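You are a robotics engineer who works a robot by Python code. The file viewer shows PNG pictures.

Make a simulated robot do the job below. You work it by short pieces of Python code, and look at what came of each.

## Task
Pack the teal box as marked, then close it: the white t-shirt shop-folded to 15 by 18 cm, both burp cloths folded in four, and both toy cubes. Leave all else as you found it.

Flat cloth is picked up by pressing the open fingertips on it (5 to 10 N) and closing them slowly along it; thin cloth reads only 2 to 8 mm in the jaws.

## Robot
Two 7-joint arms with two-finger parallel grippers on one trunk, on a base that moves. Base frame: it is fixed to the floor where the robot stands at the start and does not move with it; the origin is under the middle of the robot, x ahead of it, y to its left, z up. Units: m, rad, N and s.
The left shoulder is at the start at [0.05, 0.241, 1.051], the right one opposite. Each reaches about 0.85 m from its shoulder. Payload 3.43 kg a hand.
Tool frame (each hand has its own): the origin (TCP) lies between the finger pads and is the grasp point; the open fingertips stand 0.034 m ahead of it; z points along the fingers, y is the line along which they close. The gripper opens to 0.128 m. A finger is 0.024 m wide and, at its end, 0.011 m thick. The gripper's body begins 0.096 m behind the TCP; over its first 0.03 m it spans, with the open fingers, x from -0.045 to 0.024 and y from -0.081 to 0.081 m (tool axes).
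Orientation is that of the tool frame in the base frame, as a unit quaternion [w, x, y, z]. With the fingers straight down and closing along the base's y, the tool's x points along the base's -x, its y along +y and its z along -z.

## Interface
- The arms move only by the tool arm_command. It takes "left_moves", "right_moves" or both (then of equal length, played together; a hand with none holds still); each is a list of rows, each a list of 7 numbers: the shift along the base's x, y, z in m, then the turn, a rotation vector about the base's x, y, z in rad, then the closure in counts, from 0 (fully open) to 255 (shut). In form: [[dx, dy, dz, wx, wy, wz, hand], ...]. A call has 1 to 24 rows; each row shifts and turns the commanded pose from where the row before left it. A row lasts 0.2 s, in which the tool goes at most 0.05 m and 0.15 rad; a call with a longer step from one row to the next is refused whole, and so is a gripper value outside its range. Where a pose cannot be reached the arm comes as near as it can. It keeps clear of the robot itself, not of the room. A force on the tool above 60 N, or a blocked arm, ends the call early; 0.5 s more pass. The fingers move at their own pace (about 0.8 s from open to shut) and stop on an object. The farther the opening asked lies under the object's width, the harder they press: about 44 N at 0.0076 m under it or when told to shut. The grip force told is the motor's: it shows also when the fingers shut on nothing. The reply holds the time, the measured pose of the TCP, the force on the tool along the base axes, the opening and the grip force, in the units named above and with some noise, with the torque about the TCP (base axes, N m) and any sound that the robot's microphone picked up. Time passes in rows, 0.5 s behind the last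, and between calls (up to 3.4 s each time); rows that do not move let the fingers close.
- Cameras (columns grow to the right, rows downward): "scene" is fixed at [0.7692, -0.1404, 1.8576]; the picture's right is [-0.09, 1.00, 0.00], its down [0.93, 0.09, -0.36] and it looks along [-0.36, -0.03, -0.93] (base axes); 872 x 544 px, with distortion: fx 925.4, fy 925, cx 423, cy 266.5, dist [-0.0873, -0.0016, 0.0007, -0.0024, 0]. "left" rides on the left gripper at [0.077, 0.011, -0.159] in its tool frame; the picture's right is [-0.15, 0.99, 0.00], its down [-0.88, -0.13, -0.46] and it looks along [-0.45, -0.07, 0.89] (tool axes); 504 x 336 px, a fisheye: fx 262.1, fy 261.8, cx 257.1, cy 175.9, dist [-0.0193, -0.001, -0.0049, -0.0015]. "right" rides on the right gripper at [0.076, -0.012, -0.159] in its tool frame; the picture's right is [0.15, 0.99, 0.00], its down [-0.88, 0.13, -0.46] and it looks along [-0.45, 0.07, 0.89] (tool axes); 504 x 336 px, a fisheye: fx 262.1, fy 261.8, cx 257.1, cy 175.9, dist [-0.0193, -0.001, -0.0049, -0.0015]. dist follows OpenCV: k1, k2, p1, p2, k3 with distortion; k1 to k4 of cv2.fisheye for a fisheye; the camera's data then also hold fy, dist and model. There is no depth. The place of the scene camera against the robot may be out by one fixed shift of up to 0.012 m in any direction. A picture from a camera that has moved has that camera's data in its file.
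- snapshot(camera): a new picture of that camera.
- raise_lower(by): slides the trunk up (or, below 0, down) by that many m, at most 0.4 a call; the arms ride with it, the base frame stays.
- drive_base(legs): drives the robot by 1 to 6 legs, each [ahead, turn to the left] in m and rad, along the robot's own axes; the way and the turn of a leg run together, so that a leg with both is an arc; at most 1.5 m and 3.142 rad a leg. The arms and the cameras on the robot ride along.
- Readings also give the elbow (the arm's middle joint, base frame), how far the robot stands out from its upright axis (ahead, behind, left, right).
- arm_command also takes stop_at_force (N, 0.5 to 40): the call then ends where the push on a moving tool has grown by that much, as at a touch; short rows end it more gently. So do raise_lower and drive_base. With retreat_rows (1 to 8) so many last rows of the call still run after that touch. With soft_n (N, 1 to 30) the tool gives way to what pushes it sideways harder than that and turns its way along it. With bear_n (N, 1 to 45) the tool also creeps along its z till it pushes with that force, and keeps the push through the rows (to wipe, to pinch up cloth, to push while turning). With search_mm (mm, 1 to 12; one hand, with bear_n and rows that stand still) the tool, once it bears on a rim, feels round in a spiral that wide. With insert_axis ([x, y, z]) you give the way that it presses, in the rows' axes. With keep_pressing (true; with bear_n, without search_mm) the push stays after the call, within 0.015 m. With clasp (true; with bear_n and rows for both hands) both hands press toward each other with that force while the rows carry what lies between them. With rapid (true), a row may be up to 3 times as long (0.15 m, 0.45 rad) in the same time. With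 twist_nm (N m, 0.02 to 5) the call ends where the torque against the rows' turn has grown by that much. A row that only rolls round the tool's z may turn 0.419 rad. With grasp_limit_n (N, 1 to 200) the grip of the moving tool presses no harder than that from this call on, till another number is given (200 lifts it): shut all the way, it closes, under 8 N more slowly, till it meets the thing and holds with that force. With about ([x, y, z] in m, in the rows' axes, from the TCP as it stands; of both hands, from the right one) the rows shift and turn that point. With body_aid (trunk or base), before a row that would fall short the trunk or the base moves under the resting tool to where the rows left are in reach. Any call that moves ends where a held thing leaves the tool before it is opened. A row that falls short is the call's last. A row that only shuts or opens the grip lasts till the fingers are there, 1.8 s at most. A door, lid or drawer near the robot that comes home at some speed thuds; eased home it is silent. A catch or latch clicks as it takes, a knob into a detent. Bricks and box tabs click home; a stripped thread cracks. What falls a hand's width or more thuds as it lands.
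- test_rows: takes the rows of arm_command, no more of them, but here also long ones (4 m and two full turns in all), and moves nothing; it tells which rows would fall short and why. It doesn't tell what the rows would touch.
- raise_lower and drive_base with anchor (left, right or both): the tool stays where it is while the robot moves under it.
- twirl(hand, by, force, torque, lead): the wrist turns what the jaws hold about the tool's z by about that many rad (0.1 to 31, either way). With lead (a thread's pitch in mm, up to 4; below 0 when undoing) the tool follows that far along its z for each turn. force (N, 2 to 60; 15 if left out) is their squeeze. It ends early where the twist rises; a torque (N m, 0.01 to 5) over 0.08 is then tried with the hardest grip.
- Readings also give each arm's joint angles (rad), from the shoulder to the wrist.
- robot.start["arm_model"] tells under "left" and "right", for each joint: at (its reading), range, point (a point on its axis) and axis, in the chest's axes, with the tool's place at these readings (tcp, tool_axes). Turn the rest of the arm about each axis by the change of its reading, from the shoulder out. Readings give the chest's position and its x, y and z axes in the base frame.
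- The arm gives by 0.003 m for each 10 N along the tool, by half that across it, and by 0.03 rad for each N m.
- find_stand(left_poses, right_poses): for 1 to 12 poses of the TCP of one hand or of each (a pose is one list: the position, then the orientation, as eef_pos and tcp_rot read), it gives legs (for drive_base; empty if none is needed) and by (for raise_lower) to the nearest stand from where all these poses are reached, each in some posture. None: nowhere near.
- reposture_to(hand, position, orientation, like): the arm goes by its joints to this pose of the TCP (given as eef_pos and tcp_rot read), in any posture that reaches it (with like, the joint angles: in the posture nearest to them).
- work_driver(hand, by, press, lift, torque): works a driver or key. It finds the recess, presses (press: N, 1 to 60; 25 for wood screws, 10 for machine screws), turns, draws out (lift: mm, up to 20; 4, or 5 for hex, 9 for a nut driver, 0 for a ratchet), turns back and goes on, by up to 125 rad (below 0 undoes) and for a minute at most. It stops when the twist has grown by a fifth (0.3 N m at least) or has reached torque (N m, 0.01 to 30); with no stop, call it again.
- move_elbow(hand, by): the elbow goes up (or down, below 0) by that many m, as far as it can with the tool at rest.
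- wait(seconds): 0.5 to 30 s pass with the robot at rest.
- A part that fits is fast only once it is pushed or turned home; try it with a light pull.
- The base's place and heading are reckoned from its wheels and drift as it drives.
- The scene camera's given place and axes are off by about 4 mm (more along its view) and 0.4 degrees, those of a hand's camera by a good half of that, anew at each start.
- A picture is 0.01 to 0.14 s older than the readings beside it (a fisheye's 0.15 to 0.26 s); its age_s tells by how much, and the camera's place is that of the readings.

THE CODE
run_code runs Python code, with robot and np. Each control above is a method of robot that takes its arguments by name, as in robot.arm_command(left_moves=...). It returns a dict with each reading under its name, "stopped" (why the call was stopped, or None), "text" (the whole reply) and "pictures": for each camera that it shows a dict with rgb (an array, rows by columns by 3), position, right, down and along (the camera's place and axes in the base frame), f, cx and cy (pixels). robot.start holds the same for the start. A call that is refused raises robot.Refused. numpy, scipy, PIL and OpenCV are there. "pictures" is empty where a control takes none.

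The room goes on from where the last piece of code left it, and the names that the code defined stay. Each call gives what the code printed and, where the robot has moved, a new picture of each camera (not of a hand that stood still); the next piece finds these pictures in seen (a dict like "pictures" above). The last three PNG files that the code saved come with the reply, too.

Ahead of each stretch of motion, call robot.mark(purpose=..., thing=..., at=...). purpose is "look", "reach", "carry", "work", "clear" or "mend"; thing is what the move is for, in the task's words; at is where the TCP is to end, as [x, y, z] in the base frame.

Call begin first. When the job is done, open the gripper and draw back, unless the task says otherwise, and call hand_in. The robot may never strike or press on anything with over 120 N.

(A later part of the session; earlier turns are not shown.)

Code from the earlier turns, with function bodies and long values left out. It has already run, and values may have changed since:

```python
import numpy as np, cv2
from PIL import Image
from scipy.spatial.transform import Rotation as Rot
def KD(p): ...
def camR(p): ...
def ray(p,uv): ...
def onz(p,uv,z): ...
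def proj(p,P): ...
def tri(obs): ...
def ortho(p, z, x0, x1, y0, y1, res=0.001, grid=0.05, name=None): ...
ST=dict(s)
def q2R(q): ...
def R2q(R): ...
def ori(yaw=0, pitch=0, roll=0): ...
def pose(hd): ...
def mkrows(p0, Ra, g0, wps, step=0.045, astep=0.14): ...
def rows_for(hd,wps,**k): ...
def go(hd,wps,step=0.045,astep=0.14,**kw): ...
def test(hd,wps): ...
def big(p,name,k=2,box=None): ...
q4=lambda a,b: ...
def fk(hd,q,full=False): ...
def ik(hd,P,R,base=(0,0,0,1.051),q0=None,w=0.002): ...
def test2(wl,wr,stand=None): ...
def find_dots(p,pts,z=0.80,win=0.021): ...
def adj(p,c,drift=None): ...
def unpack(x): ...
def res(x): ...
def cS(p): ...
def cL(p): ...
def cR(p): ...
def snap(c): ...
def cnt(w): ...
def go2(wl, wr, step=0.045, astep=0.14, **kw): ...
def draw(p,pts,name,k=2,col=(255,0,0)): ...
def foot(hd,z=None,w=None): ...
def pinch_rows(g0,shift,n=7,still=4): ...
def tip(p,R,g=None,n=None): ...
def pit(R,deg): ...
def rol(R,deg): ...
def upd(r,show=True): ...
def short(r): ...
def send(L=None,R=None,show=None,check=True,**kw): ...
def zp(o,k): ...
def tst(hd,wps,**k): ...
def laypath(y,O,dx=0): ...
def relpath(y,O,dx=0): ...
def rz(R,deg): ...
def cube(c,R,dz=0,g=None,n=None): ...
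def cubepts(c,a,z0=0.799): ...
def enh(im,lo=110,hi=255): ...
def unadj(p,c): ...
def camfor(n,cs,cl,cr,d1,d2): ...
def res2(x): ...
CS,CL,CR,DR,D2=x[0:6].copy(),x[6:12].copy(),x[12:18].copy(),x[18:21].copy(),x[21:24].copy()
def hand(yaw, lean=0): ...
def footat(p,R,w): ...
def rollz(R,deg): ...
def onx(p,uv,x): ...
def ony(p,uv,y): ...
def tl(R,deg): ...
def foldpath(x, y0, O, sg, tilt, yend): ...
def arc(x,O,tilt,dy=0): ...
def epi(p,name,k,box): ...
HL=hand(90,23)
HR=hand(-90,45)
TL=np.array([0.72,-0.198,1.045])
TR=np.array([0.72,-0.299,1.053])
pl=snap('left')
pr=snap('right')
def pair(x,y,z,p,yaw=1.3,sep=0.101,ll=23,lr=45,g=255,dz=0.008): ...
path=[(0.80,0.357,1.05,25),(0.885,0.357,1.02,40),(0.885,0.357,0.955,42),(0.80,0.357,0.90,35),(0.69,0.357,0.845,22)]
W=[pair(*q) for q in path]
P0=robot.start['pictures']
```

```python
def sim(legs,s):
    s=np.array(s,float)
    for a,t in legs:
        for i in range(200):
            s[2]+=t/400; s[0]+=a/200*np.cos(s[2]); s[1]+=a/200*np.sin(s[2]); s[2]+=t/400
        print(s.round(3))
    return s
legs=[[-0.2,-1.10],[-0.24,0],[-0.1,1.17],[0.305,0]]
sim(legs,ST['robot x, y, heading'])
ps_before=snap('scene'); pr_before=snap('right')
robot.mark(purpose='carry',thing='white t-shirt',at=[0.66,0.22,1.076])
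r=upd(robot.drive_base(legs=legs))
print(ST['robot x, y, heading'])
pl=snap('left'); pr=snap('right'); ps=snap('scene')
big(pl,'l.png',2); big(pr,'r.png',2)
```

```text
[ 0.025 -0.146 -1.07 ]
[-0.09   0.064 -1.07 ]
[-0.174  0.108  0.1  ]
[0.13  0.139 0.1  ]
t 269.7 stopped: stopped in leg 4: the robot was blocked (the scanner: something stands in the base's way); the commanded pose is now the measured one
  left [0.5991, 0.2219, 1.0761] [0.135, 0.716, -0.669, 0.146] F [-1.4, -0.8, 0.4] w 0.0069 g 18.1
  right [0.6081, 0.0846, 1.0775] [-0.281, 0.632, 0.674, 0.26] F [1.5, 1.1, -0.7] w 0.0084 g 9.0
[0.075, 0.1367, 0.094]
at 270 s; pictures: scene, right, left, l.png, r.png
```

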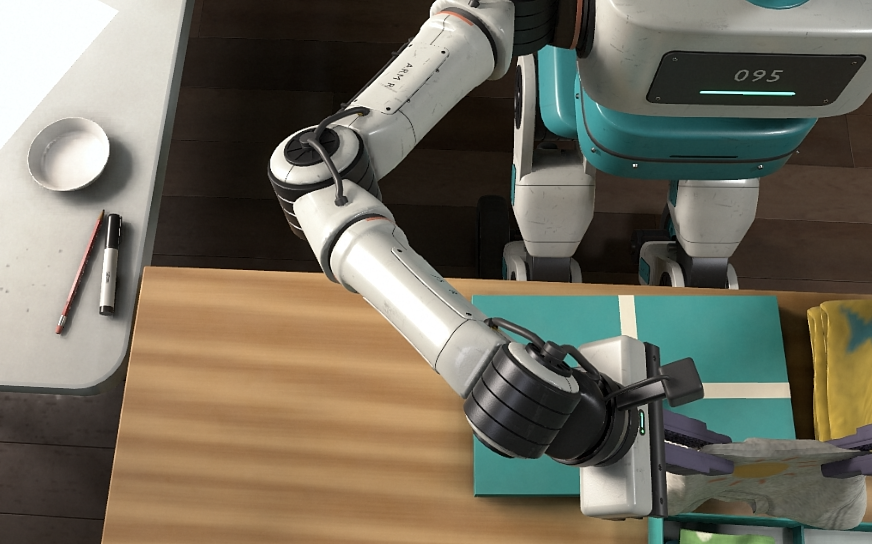

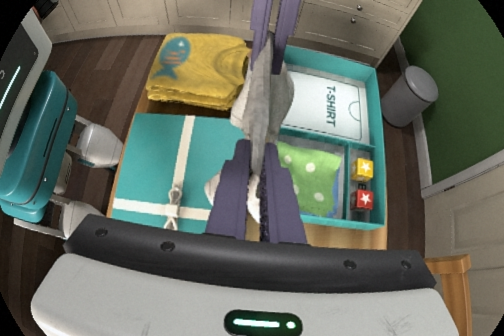

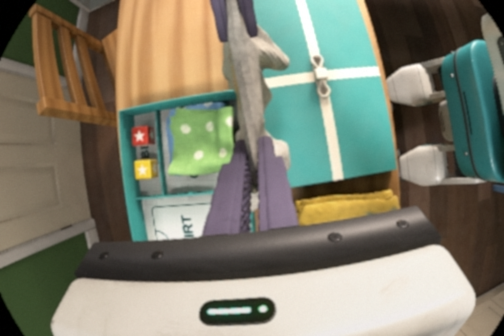

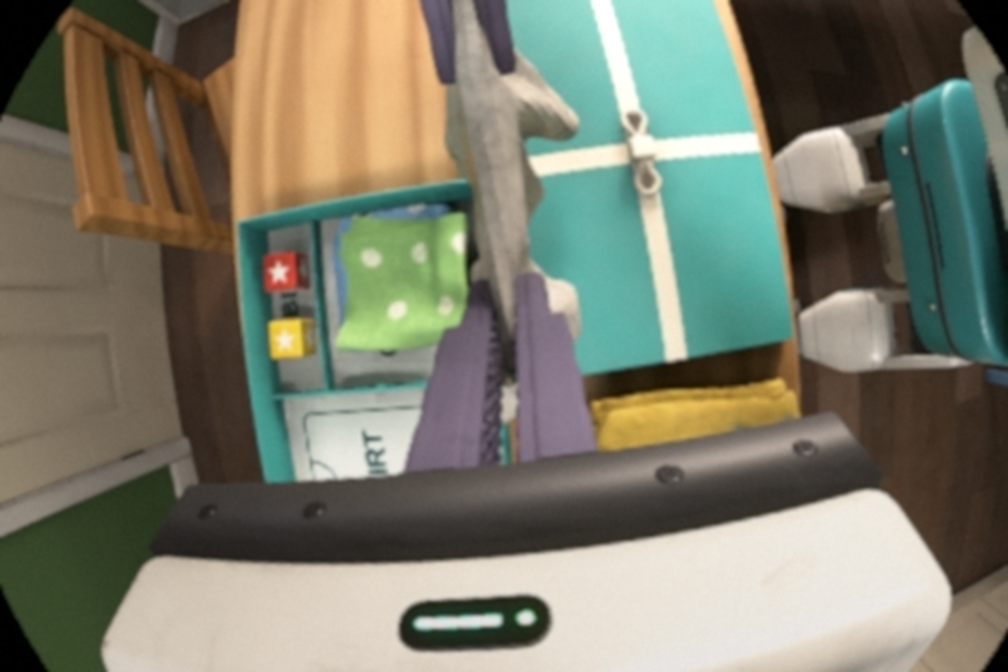

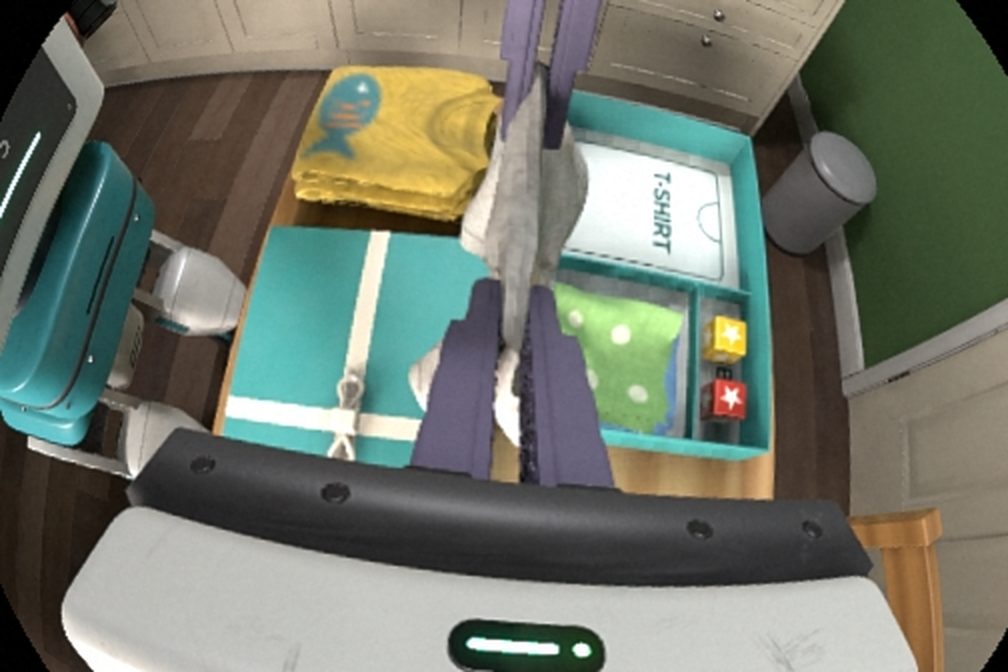

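```python
print(r['text'][:400]); print(DR)
BOX=np.array([[0.633,0.0994,0.857],[0.8527,0.1035,0.857],[0.845,0.457,0.857],[0.624,0.452,0.857]])
LID=np.array([[0.399,-0.116,0.815],[0.629,-0.097,0.815],[0.595,0.27,0.815],[0.365,0.25,0.815]])
def edges(Q,n=6): return [Q[i]+(Q[(i+1)%4]-Q[i])*t/n for i in range(4) for t in range(n)]
pts=edges(BOX)+edges(LID)+[[0.496,0.076,0.836]]
draw(pl,pts,'l.png',3);draw(pr,pts,'r.png',3)
tl_=pose('left');tr_=pose('right')
pts+= [tl_[0]+tl_[1].apply([0,0,0.034]),tr_[0]+tr_[1].apply([0,0,0.034])]
draw(ps,pts,'s.png',2)
test2([w[0] for w in W],[w[1] for w in W])
```

```text
time_s: 269.7
left_eef_pos: [0.5991, 0.2219, 1.0761]
left_tcp_rot: [0.135, 0.716, -0.669, 0.146]
left_ft_force: [-1.4, -0.8, 0.4]
left_torque: [0.06, -0.24, 0.12]
left_width: 0.0069
left_grip_force: 18.1
left_joint angles: [1.904, 0.281, -1.297, 1.031, -1.187, 1.744, -0.688]
left_elbow: [0.38, 0.475, 1.155]
right_eef_pos: [0.6081, 0.0846, 1.0775]
right_tcp_rot: [-0.281, 0.632, 0.674, 0.26]
right_f
[ 0.0006 -0.0033  0.0013]
left hand would fall short: row 1, 2, 3 (row 1: the arm is stretched; short by 0.075 m and 0.122 rad; another posture of the arm reaches the last pose; with body_aid the robot looks for a place from which the rows are in reach)
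right hand would fall short: row 1, 2, 3, 4 (row 1: the arm is stretched; short by 0.044 m and 0.07 rad; another posture of the arm reaches the last pose; with body_aid the robot looks for a place from which the rows are in reach)
at 270 s; pictures: scene, l.png, r.png, s.png
```

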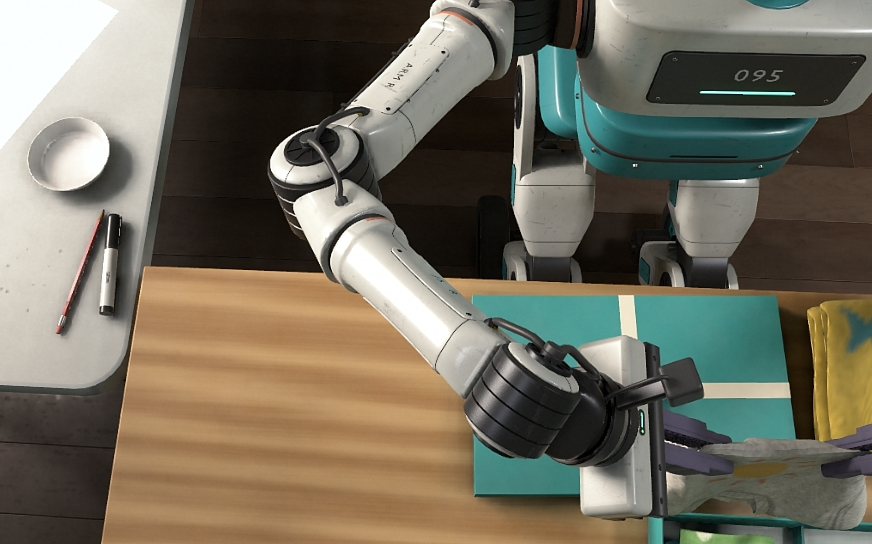

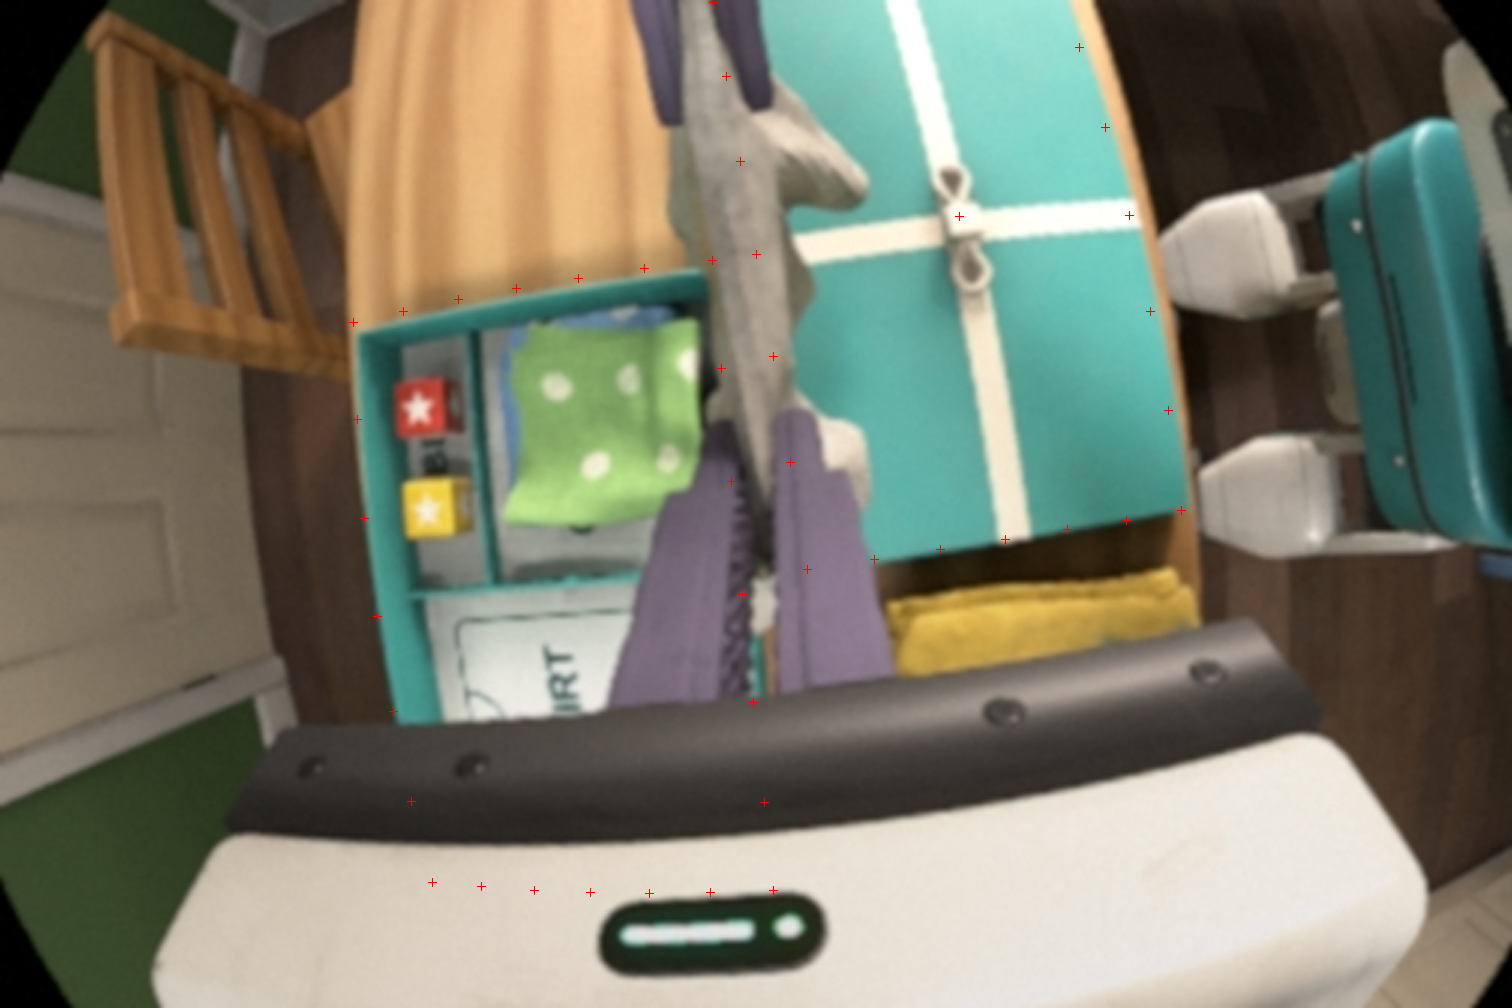

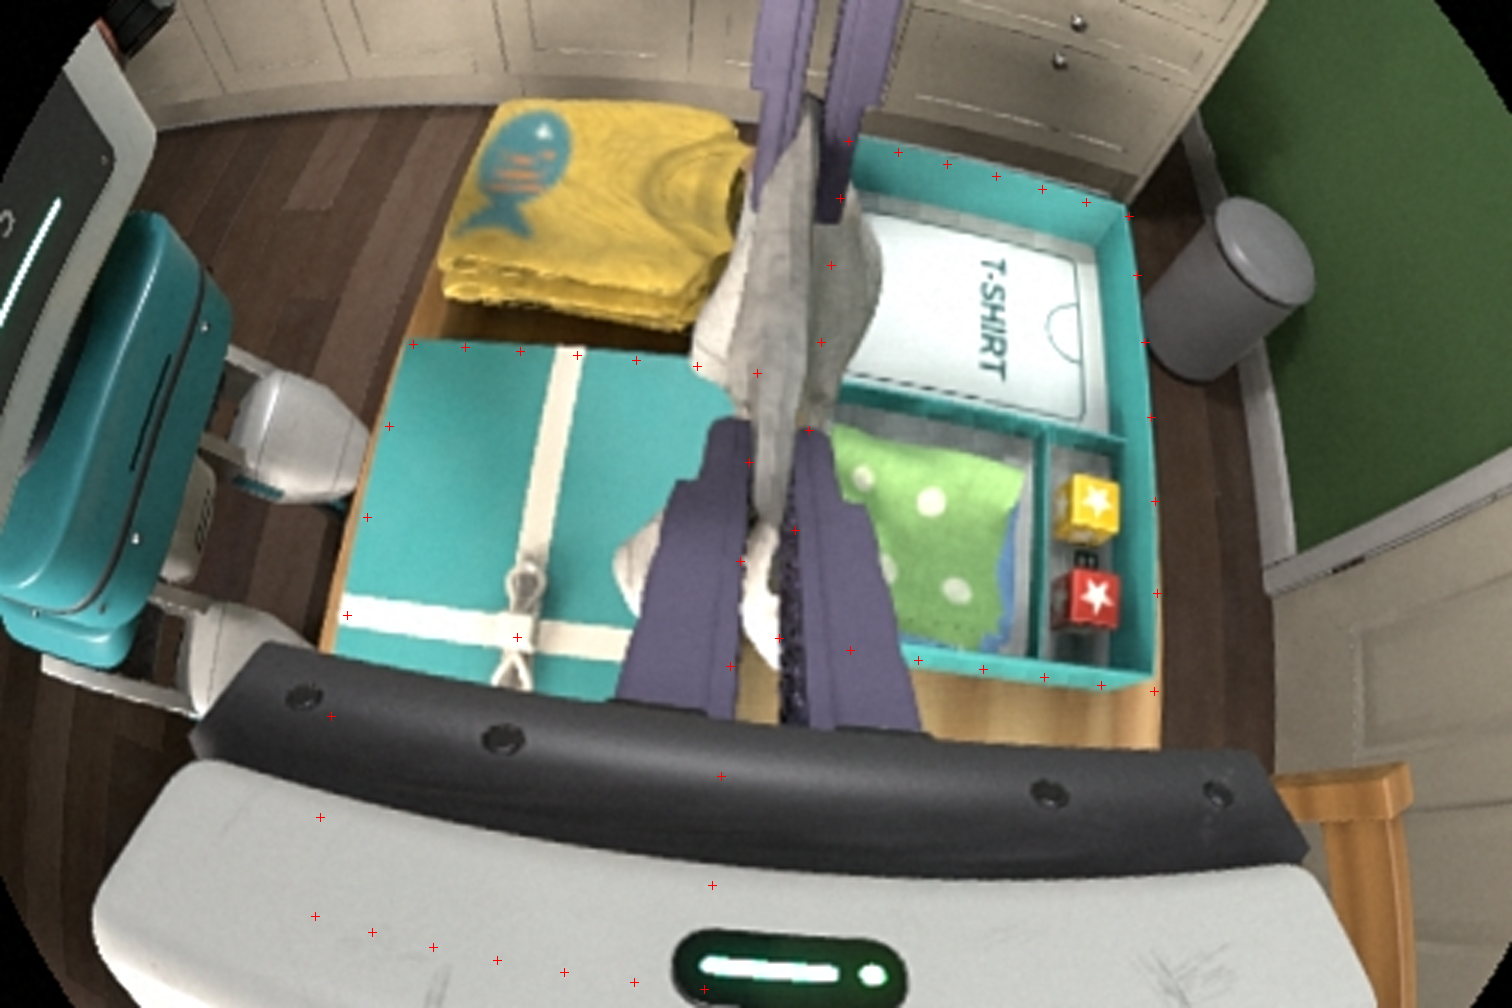

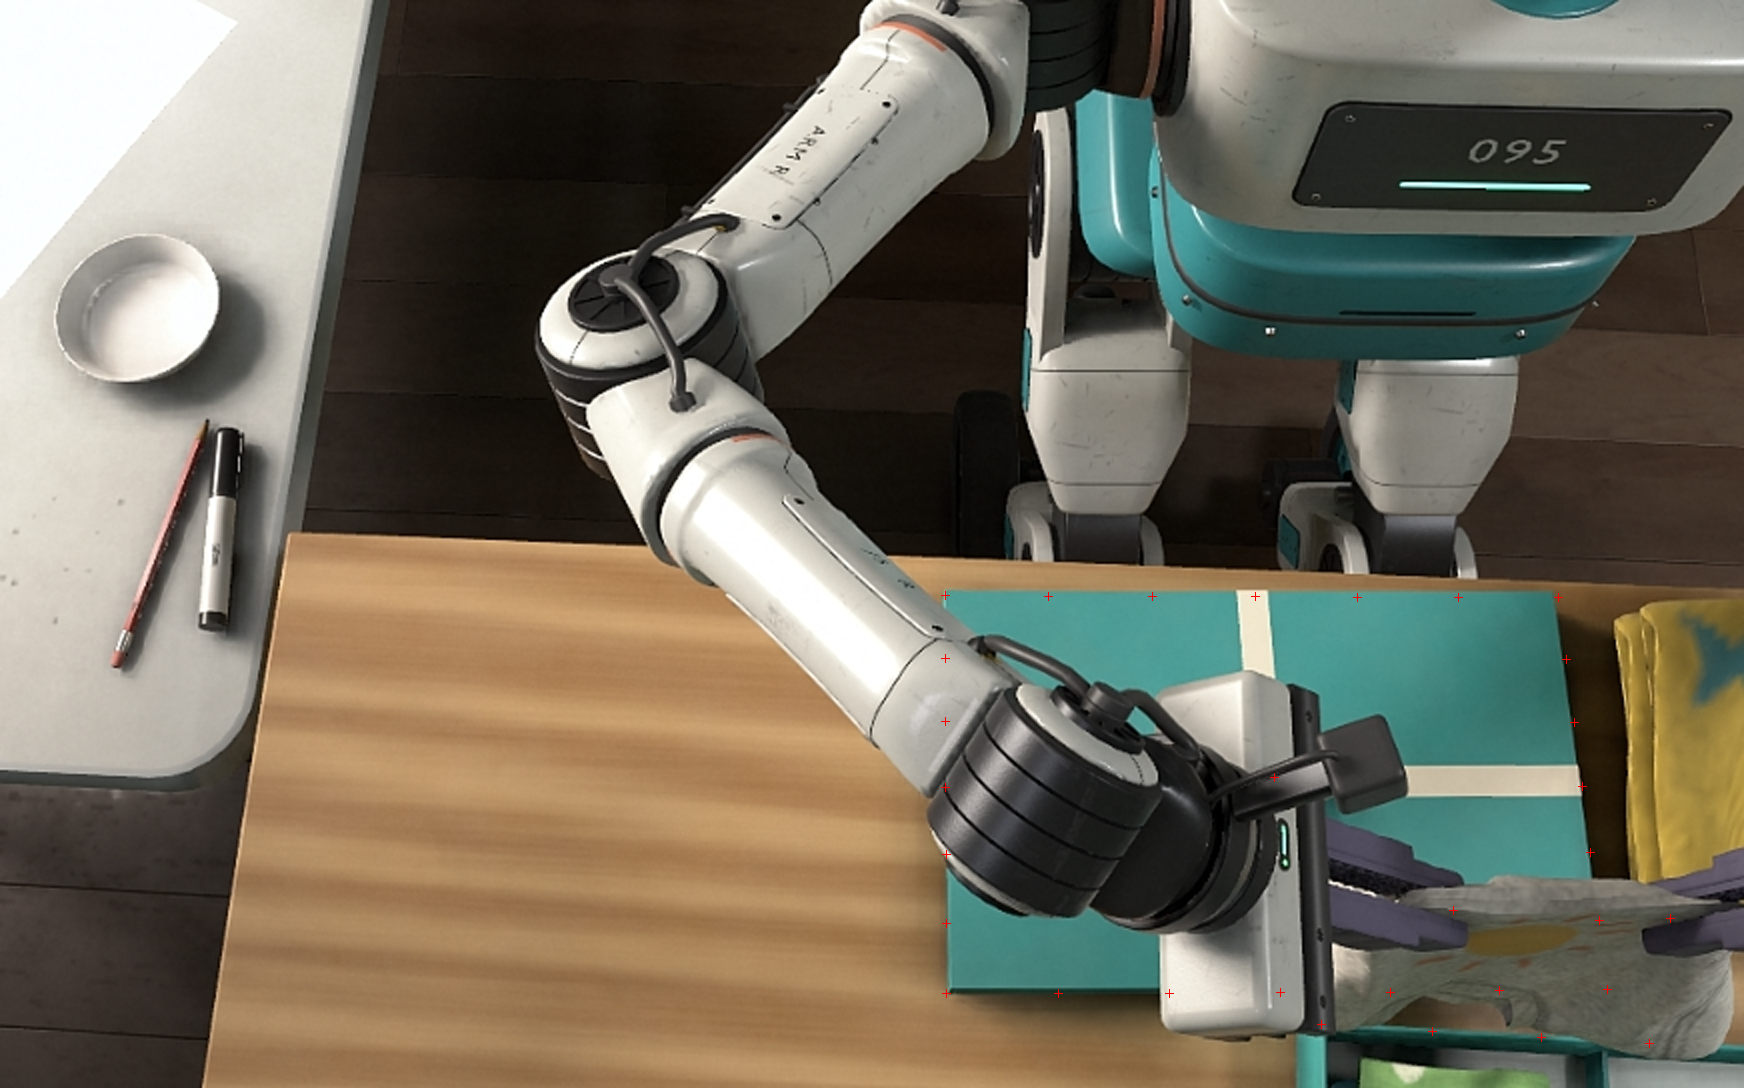

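```python
z3=zp((0,0),3)
print('FR',tri([(pl,z3(357,334)),(pr,z3(1153,676))]))
print('FL',onz(pr,z3(1128,204),0.857), 'FR',onz(pr,z3(1153,676),0.857),onz(pl,z3(357,334),0.857))
print('lid NL',tri([(pl,z3(1187,512)),(pr,z3(406,338))]))
print('knot',tri([(pl,z3(963,217)),(pr,z3(514,634))]))
ortho(pr,0.857,0.58,0.90,0.05,0.50,0.0004,grid=0.02,name='r.png')
ortho(pr,0.803,0.58,0.90,0.05,0.50,0.0004,grid=0.02,name='r2.png')
big(ps,'s.png',4,(640,400,872,544))
```

```text
FR (array([0.8495, 0.1117, 0.8586]), [0.0006, 0.0006])
FL [[0.8459 0.4707 0.857 ]] FR [[0.8513 0.1122 0.857 ]] [[0.8499 0.1114 0.857 ]]
lid NL (array([0.3621, 0.2507, 0.8201]), [0.0011, 0.0011])
knot (array([0.4942, 0.0769, 0.8372]), [0.0001, 0.0001])
at 270 s; pictures: r.png, r2.png, s.png
```

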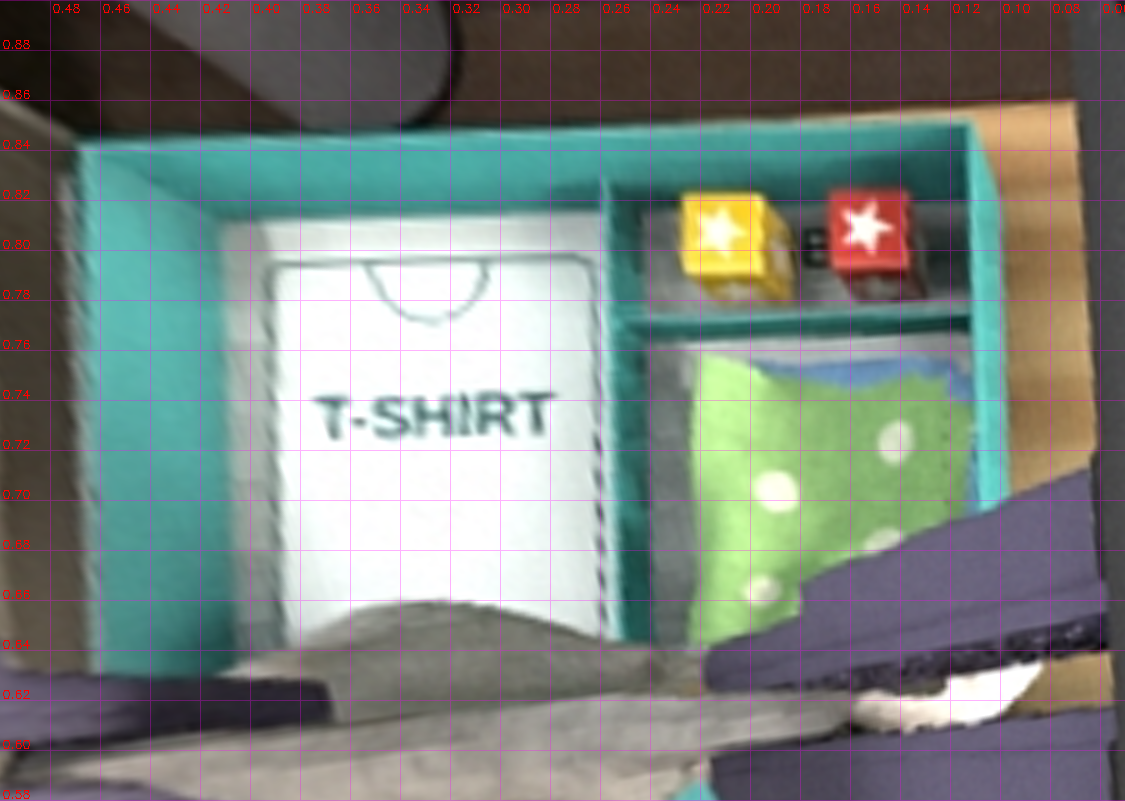

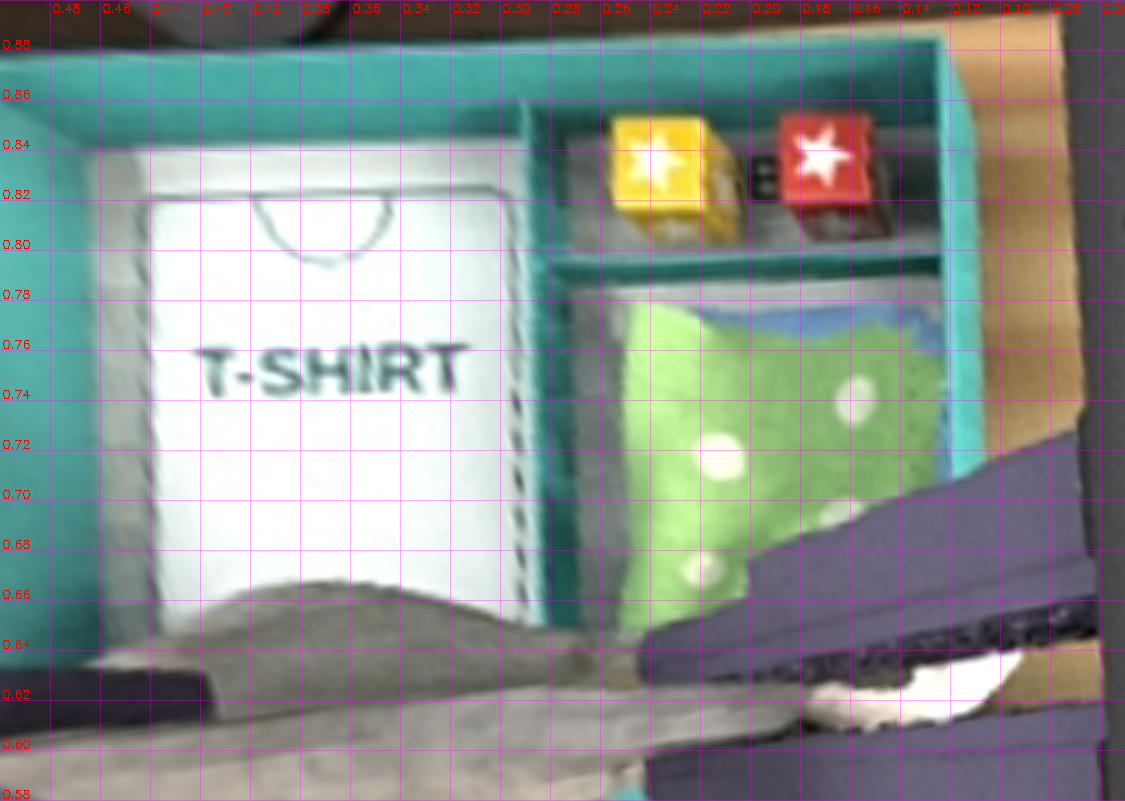

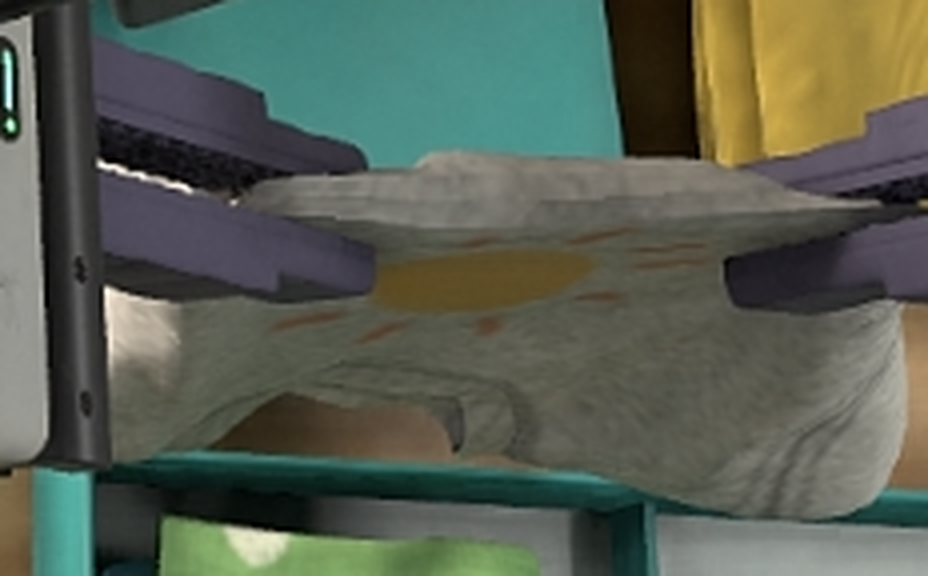

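```python
c=zp((640,400),4)
for nm,uv in dict(lobeR=(905,400),lobeBot=(830,517),seam1=(760,505),seam2=(850,420),collarR=(515,440),collarL=(225,440),collarMid=(330,385),left=(110,440),sun=(480,282),creaseR=(240,195),creaseL=(880,205)).items():
    print(nm,[onz(ps,c(*uv),z)[0].round(3).tolist() for z in (0.90,0.95,1.0,1.05,1.08)])
im=ps['rgb'][430:544,660:872].astype(float)
Image.fromarray(np.clip((im-50)/120*255,0,255).astype(np.uint8)).resize((212*7,114*7),Image.BICUBIC).save('s.png')
big(pl,'l.png',6,(190,0,330,230)); big(pr,'r.png',6,(180,20,320,240))
```

```text
lobeR [[0.61, 0.303, 0.9], [0.618, 0.279, 0.95], [0.626, 0.256, 1.0], [0.635, 0.233, 1.05], [0.64, 0.219, 1.08]]
lobeBot [[0.641, 0.281, 0.9], [0.647, 0.259, 0.95], [0.654, 0.237, 1.0], [0.661, 0.215, 1.05], [0.665, 0.201, 1.08]]
seam1 [[0.639, 0.263, 0.9], [0.646, 0.242, 0.95], [0.652, 0.221, 1.0], [0.659, 0.199, 1.05], [0.663, 0.187, 1.08]]
seam2 [[0.616, 0.288, 0.9], [0.624, 0.265, 0.95], [0.632, 0.243, 1.0], [0.64, 0.22, 1.05], [0.645, 0.207, 1.08]]
collarR [[0.628, 0.2, 0.9], [0.635, 0.182, 0.95], [0.642, 0.164, 1.0], [0.65, 0.146, 1.05], [0.654, 0.135, 1.08]]
collarL [[0.634, 0.125, 0.9], [0.641, 0.111, 0.95], [0.648, 0.097, 1.0], [0.655, 0.083, 1.05], [0.659, 0.075, 1.08]]
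collarMid [[0.618, 0.152, 0.9], [0.625, 0.137, 0.95], [0.633, 0.121, 1.0], [0.641, 0.106, 1.05], [0.646, 0.097, 1.08]]
left [[0.636, 0.096, 0.9], [0.643, 0.083, 0.95], [0.65, 0.071, 1.0], [0.657, 0.059, 1.05], [0.661, 0.051, 1.08]]
sun [[0.588, 0.191, 0.9], [0.598, 0.174, 0.95], [0.607, 0.156, 1.0], [0.617, 0.139, 1.05], [0.622, 0.129, 1.08]]
creaseR [[0.571, 0.129, 0.9], [0.581, 0.115, 0.95], [0.592, 0.101, 1.0], [0.602, 0.086, 1.05], [0.608, 0.078, 1.08]]
creaseL [[0.56, 0.299, 0.9], [0.571, 0.276, 0.95], [0.582, 0.253, 1.0], [0.592, 0.229, 1.05], [0.599, 0.216, 1.08]]
at 270 s; pictures: s.png, l.png, r.png
```

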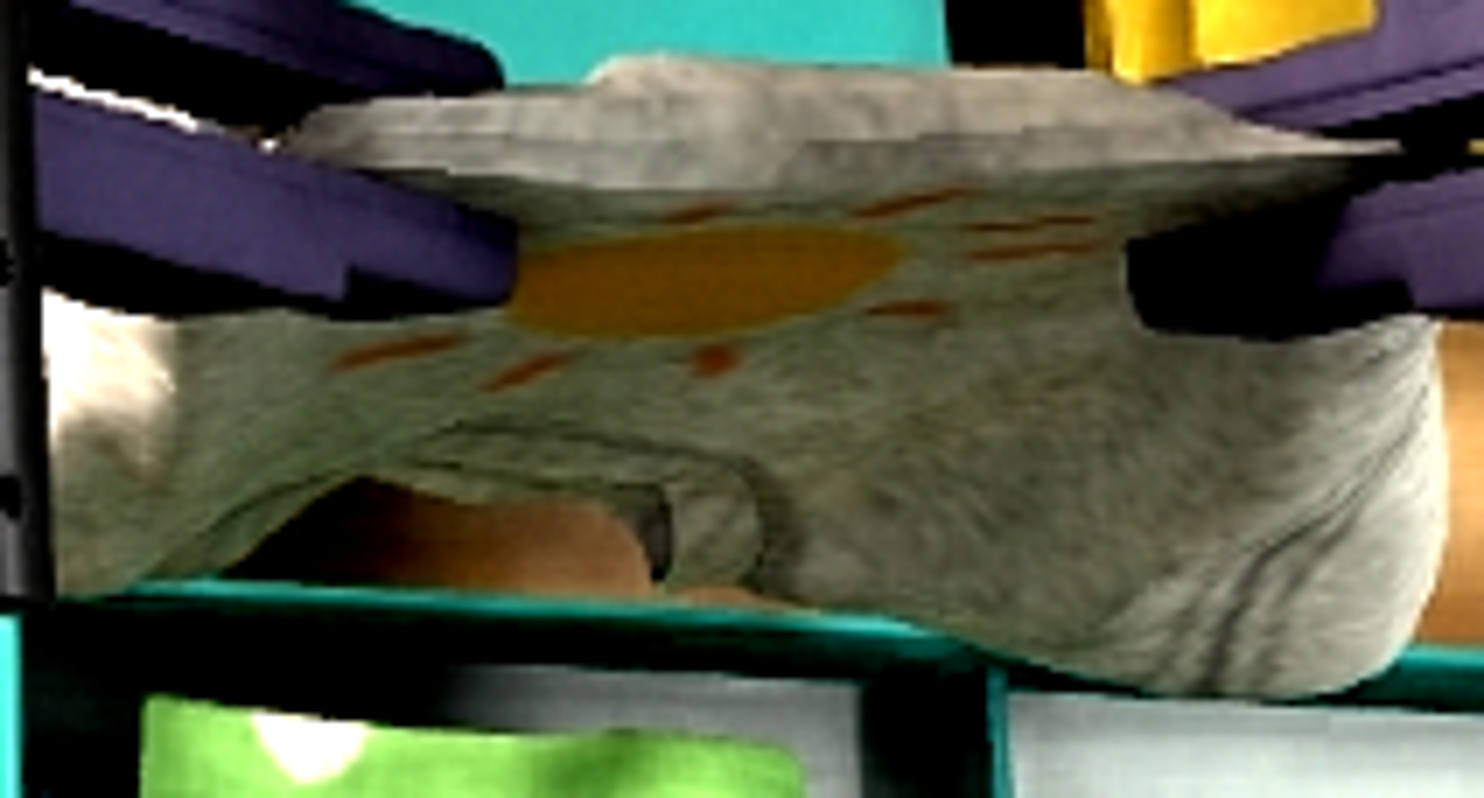

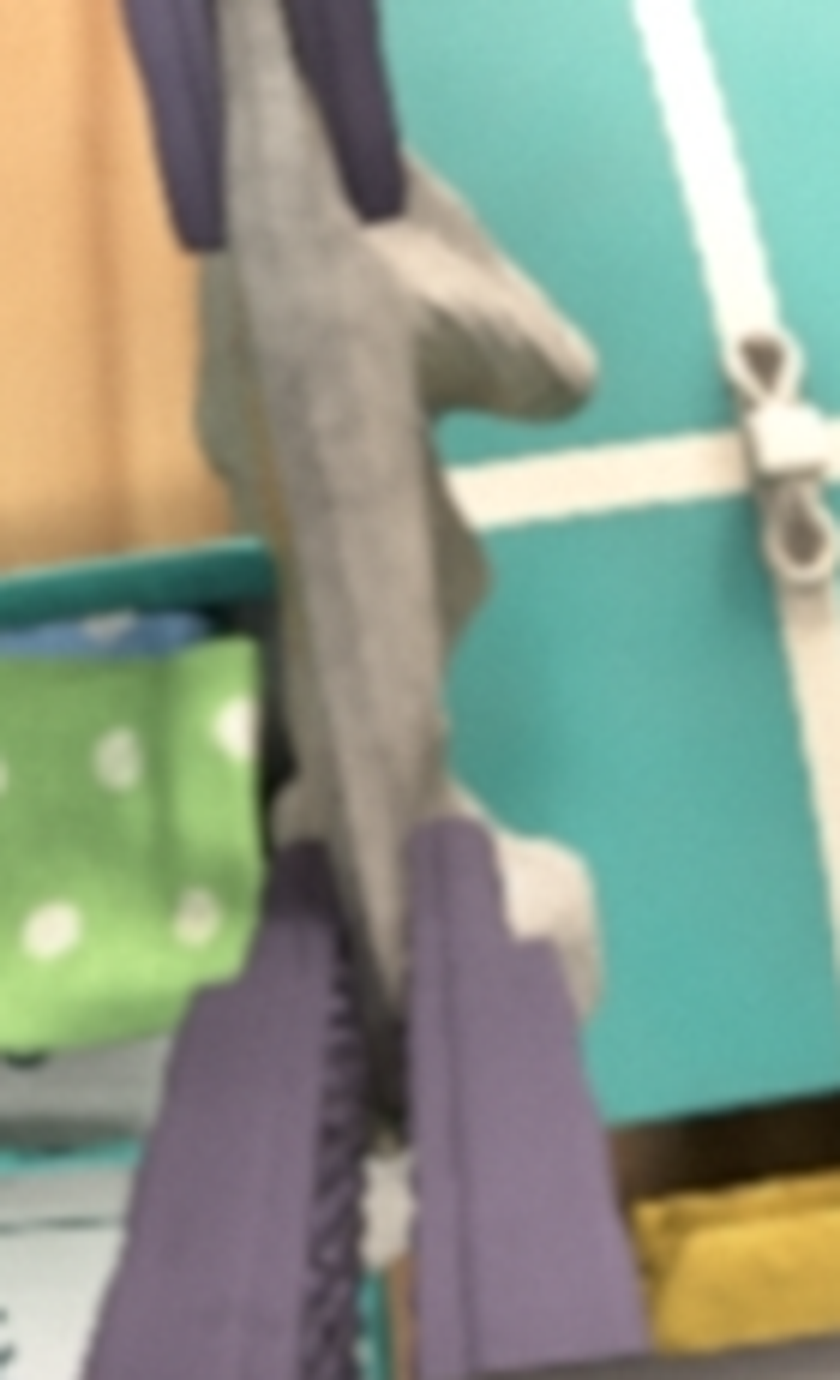

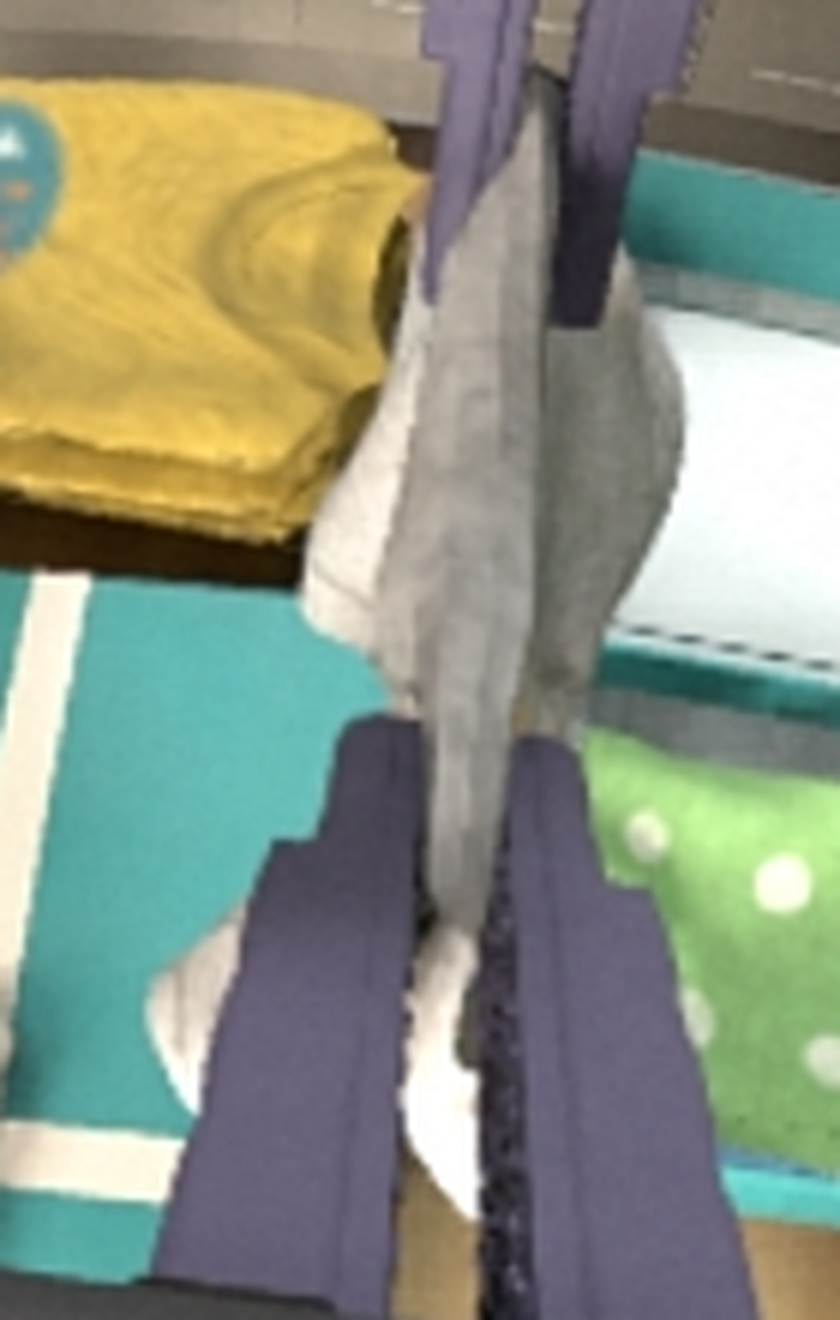

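```python
BOX=np.array([[0.630,0.107,0.857],[0.8497,0.1117,0.857],[0.842,0.467,0.857],[0.622,0.462,0.857]])
for path in ([(0.72,0.27,1.07,32),(0.85,0.352,1.06,60),(0.85,0.352,0.94,60),(0.77,0.352,0.885,42),(0.68,0.352,0.835,25)],
             [(0.72,0.27,1.07,35),(0.865,0.352,1.05,66),(0.865,0.352,0.94,66),(0.77,0.352,0.885,42),(0.68,0.352,0.835,25)],
             [(0.72,0.27,1.07,38),(0.875,0.352,1.04,75),(0.875,0.352,0.94,72),(0.77,0.352,0.885,42),(0.68,0.352,0.835,25)]):
    W=[pair(*q) for q in path]
    test2([w[0] for w in W],[w[1] for w in W])
```

```text
every row is in reach
every row is in reach
every row is in reach
at 270 s; pictures: scene
```

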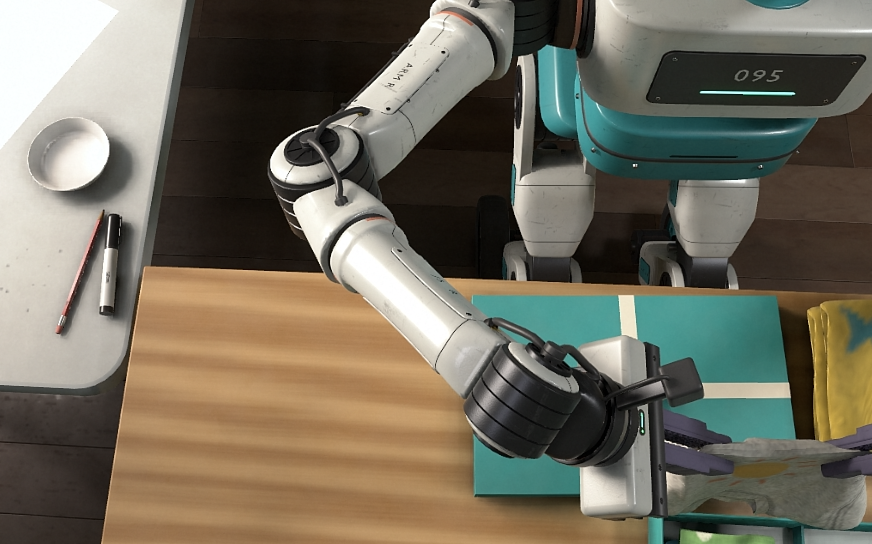

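```python
def cur_pair():
    a,Ra=pose('left');b,Rb=pose('right')
    ta=a+Ra.apply([0,0,.034]);tb=b+Rb.apply([0,0,.034])
    d=ta-tb
    return (ta+tb)/2,np.linalg.norm(d),np.degrees(np.arctan2(-d[0],d[1]))
print(cur_pair())
from scipy.interpolate import PchipInterpolator
def sweep(keys,n,dry=False,g=255,ease=True,**kw):
    K=np.array(keys,float)  # x,y,z,pitch,yaw
    s=np.r_[0,np.cumsum(np.linalg.norm(np.diff(K[:,:3],axis=0),axis=1)+np.abs(np.diff(K[:,3]))*0.001)];s/=s[-1]
    f=PchipInterpolator(s,K)
    t=np.arange(1,n+1)/n
    if ease: t=0.5*t+0.5*(3*t**2-2*t**3)
    W=[pair(*f(u),g=g) for u in t]
    return go2([w[0] for w in W],[w[1] for w in W],step=0.049,astep=0.149,dry=dry,**kw)
c0,sep0,yw0=cur_pair()
keys=[(*c0,0,yw0),(0.73,0.28,1.07,33,2.5),(0.855,0.352,1.055,60,1.3)]
sweep(keys,14,dry=True)
robot.mark(purpose='carry',thing='white t-shirt',at=[0.66,0.41,0.865])
r=sweep(keys,14)
pl=snap('left'); pr=snap('right'); ps=snap('scene')
big(pl,'l.png',3); big(pr,'r.png',3)
```

```text
(array([0.6032, 0.1586, 1.0491]), np.float64(0.10067000330490325), np.float64(3.6174797064453))
14 every row is in reach
t 273.1 stopped: None
  left [0.8299, 0.4151, 1.0688] [0.231, -0.537, 0.665, -0.465] F [-3.7, -2.5, -1.2] w 0.0067 g 16.2
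  right [0.8323, 0.2775, 1.0686] [0.086, 0.423, 0.706, 0.562] F [-1.3, 0.5, -0.6] w 0.0084 g 9.0
at 273 s; pictures: scene, right, left, l.png, r.png
```

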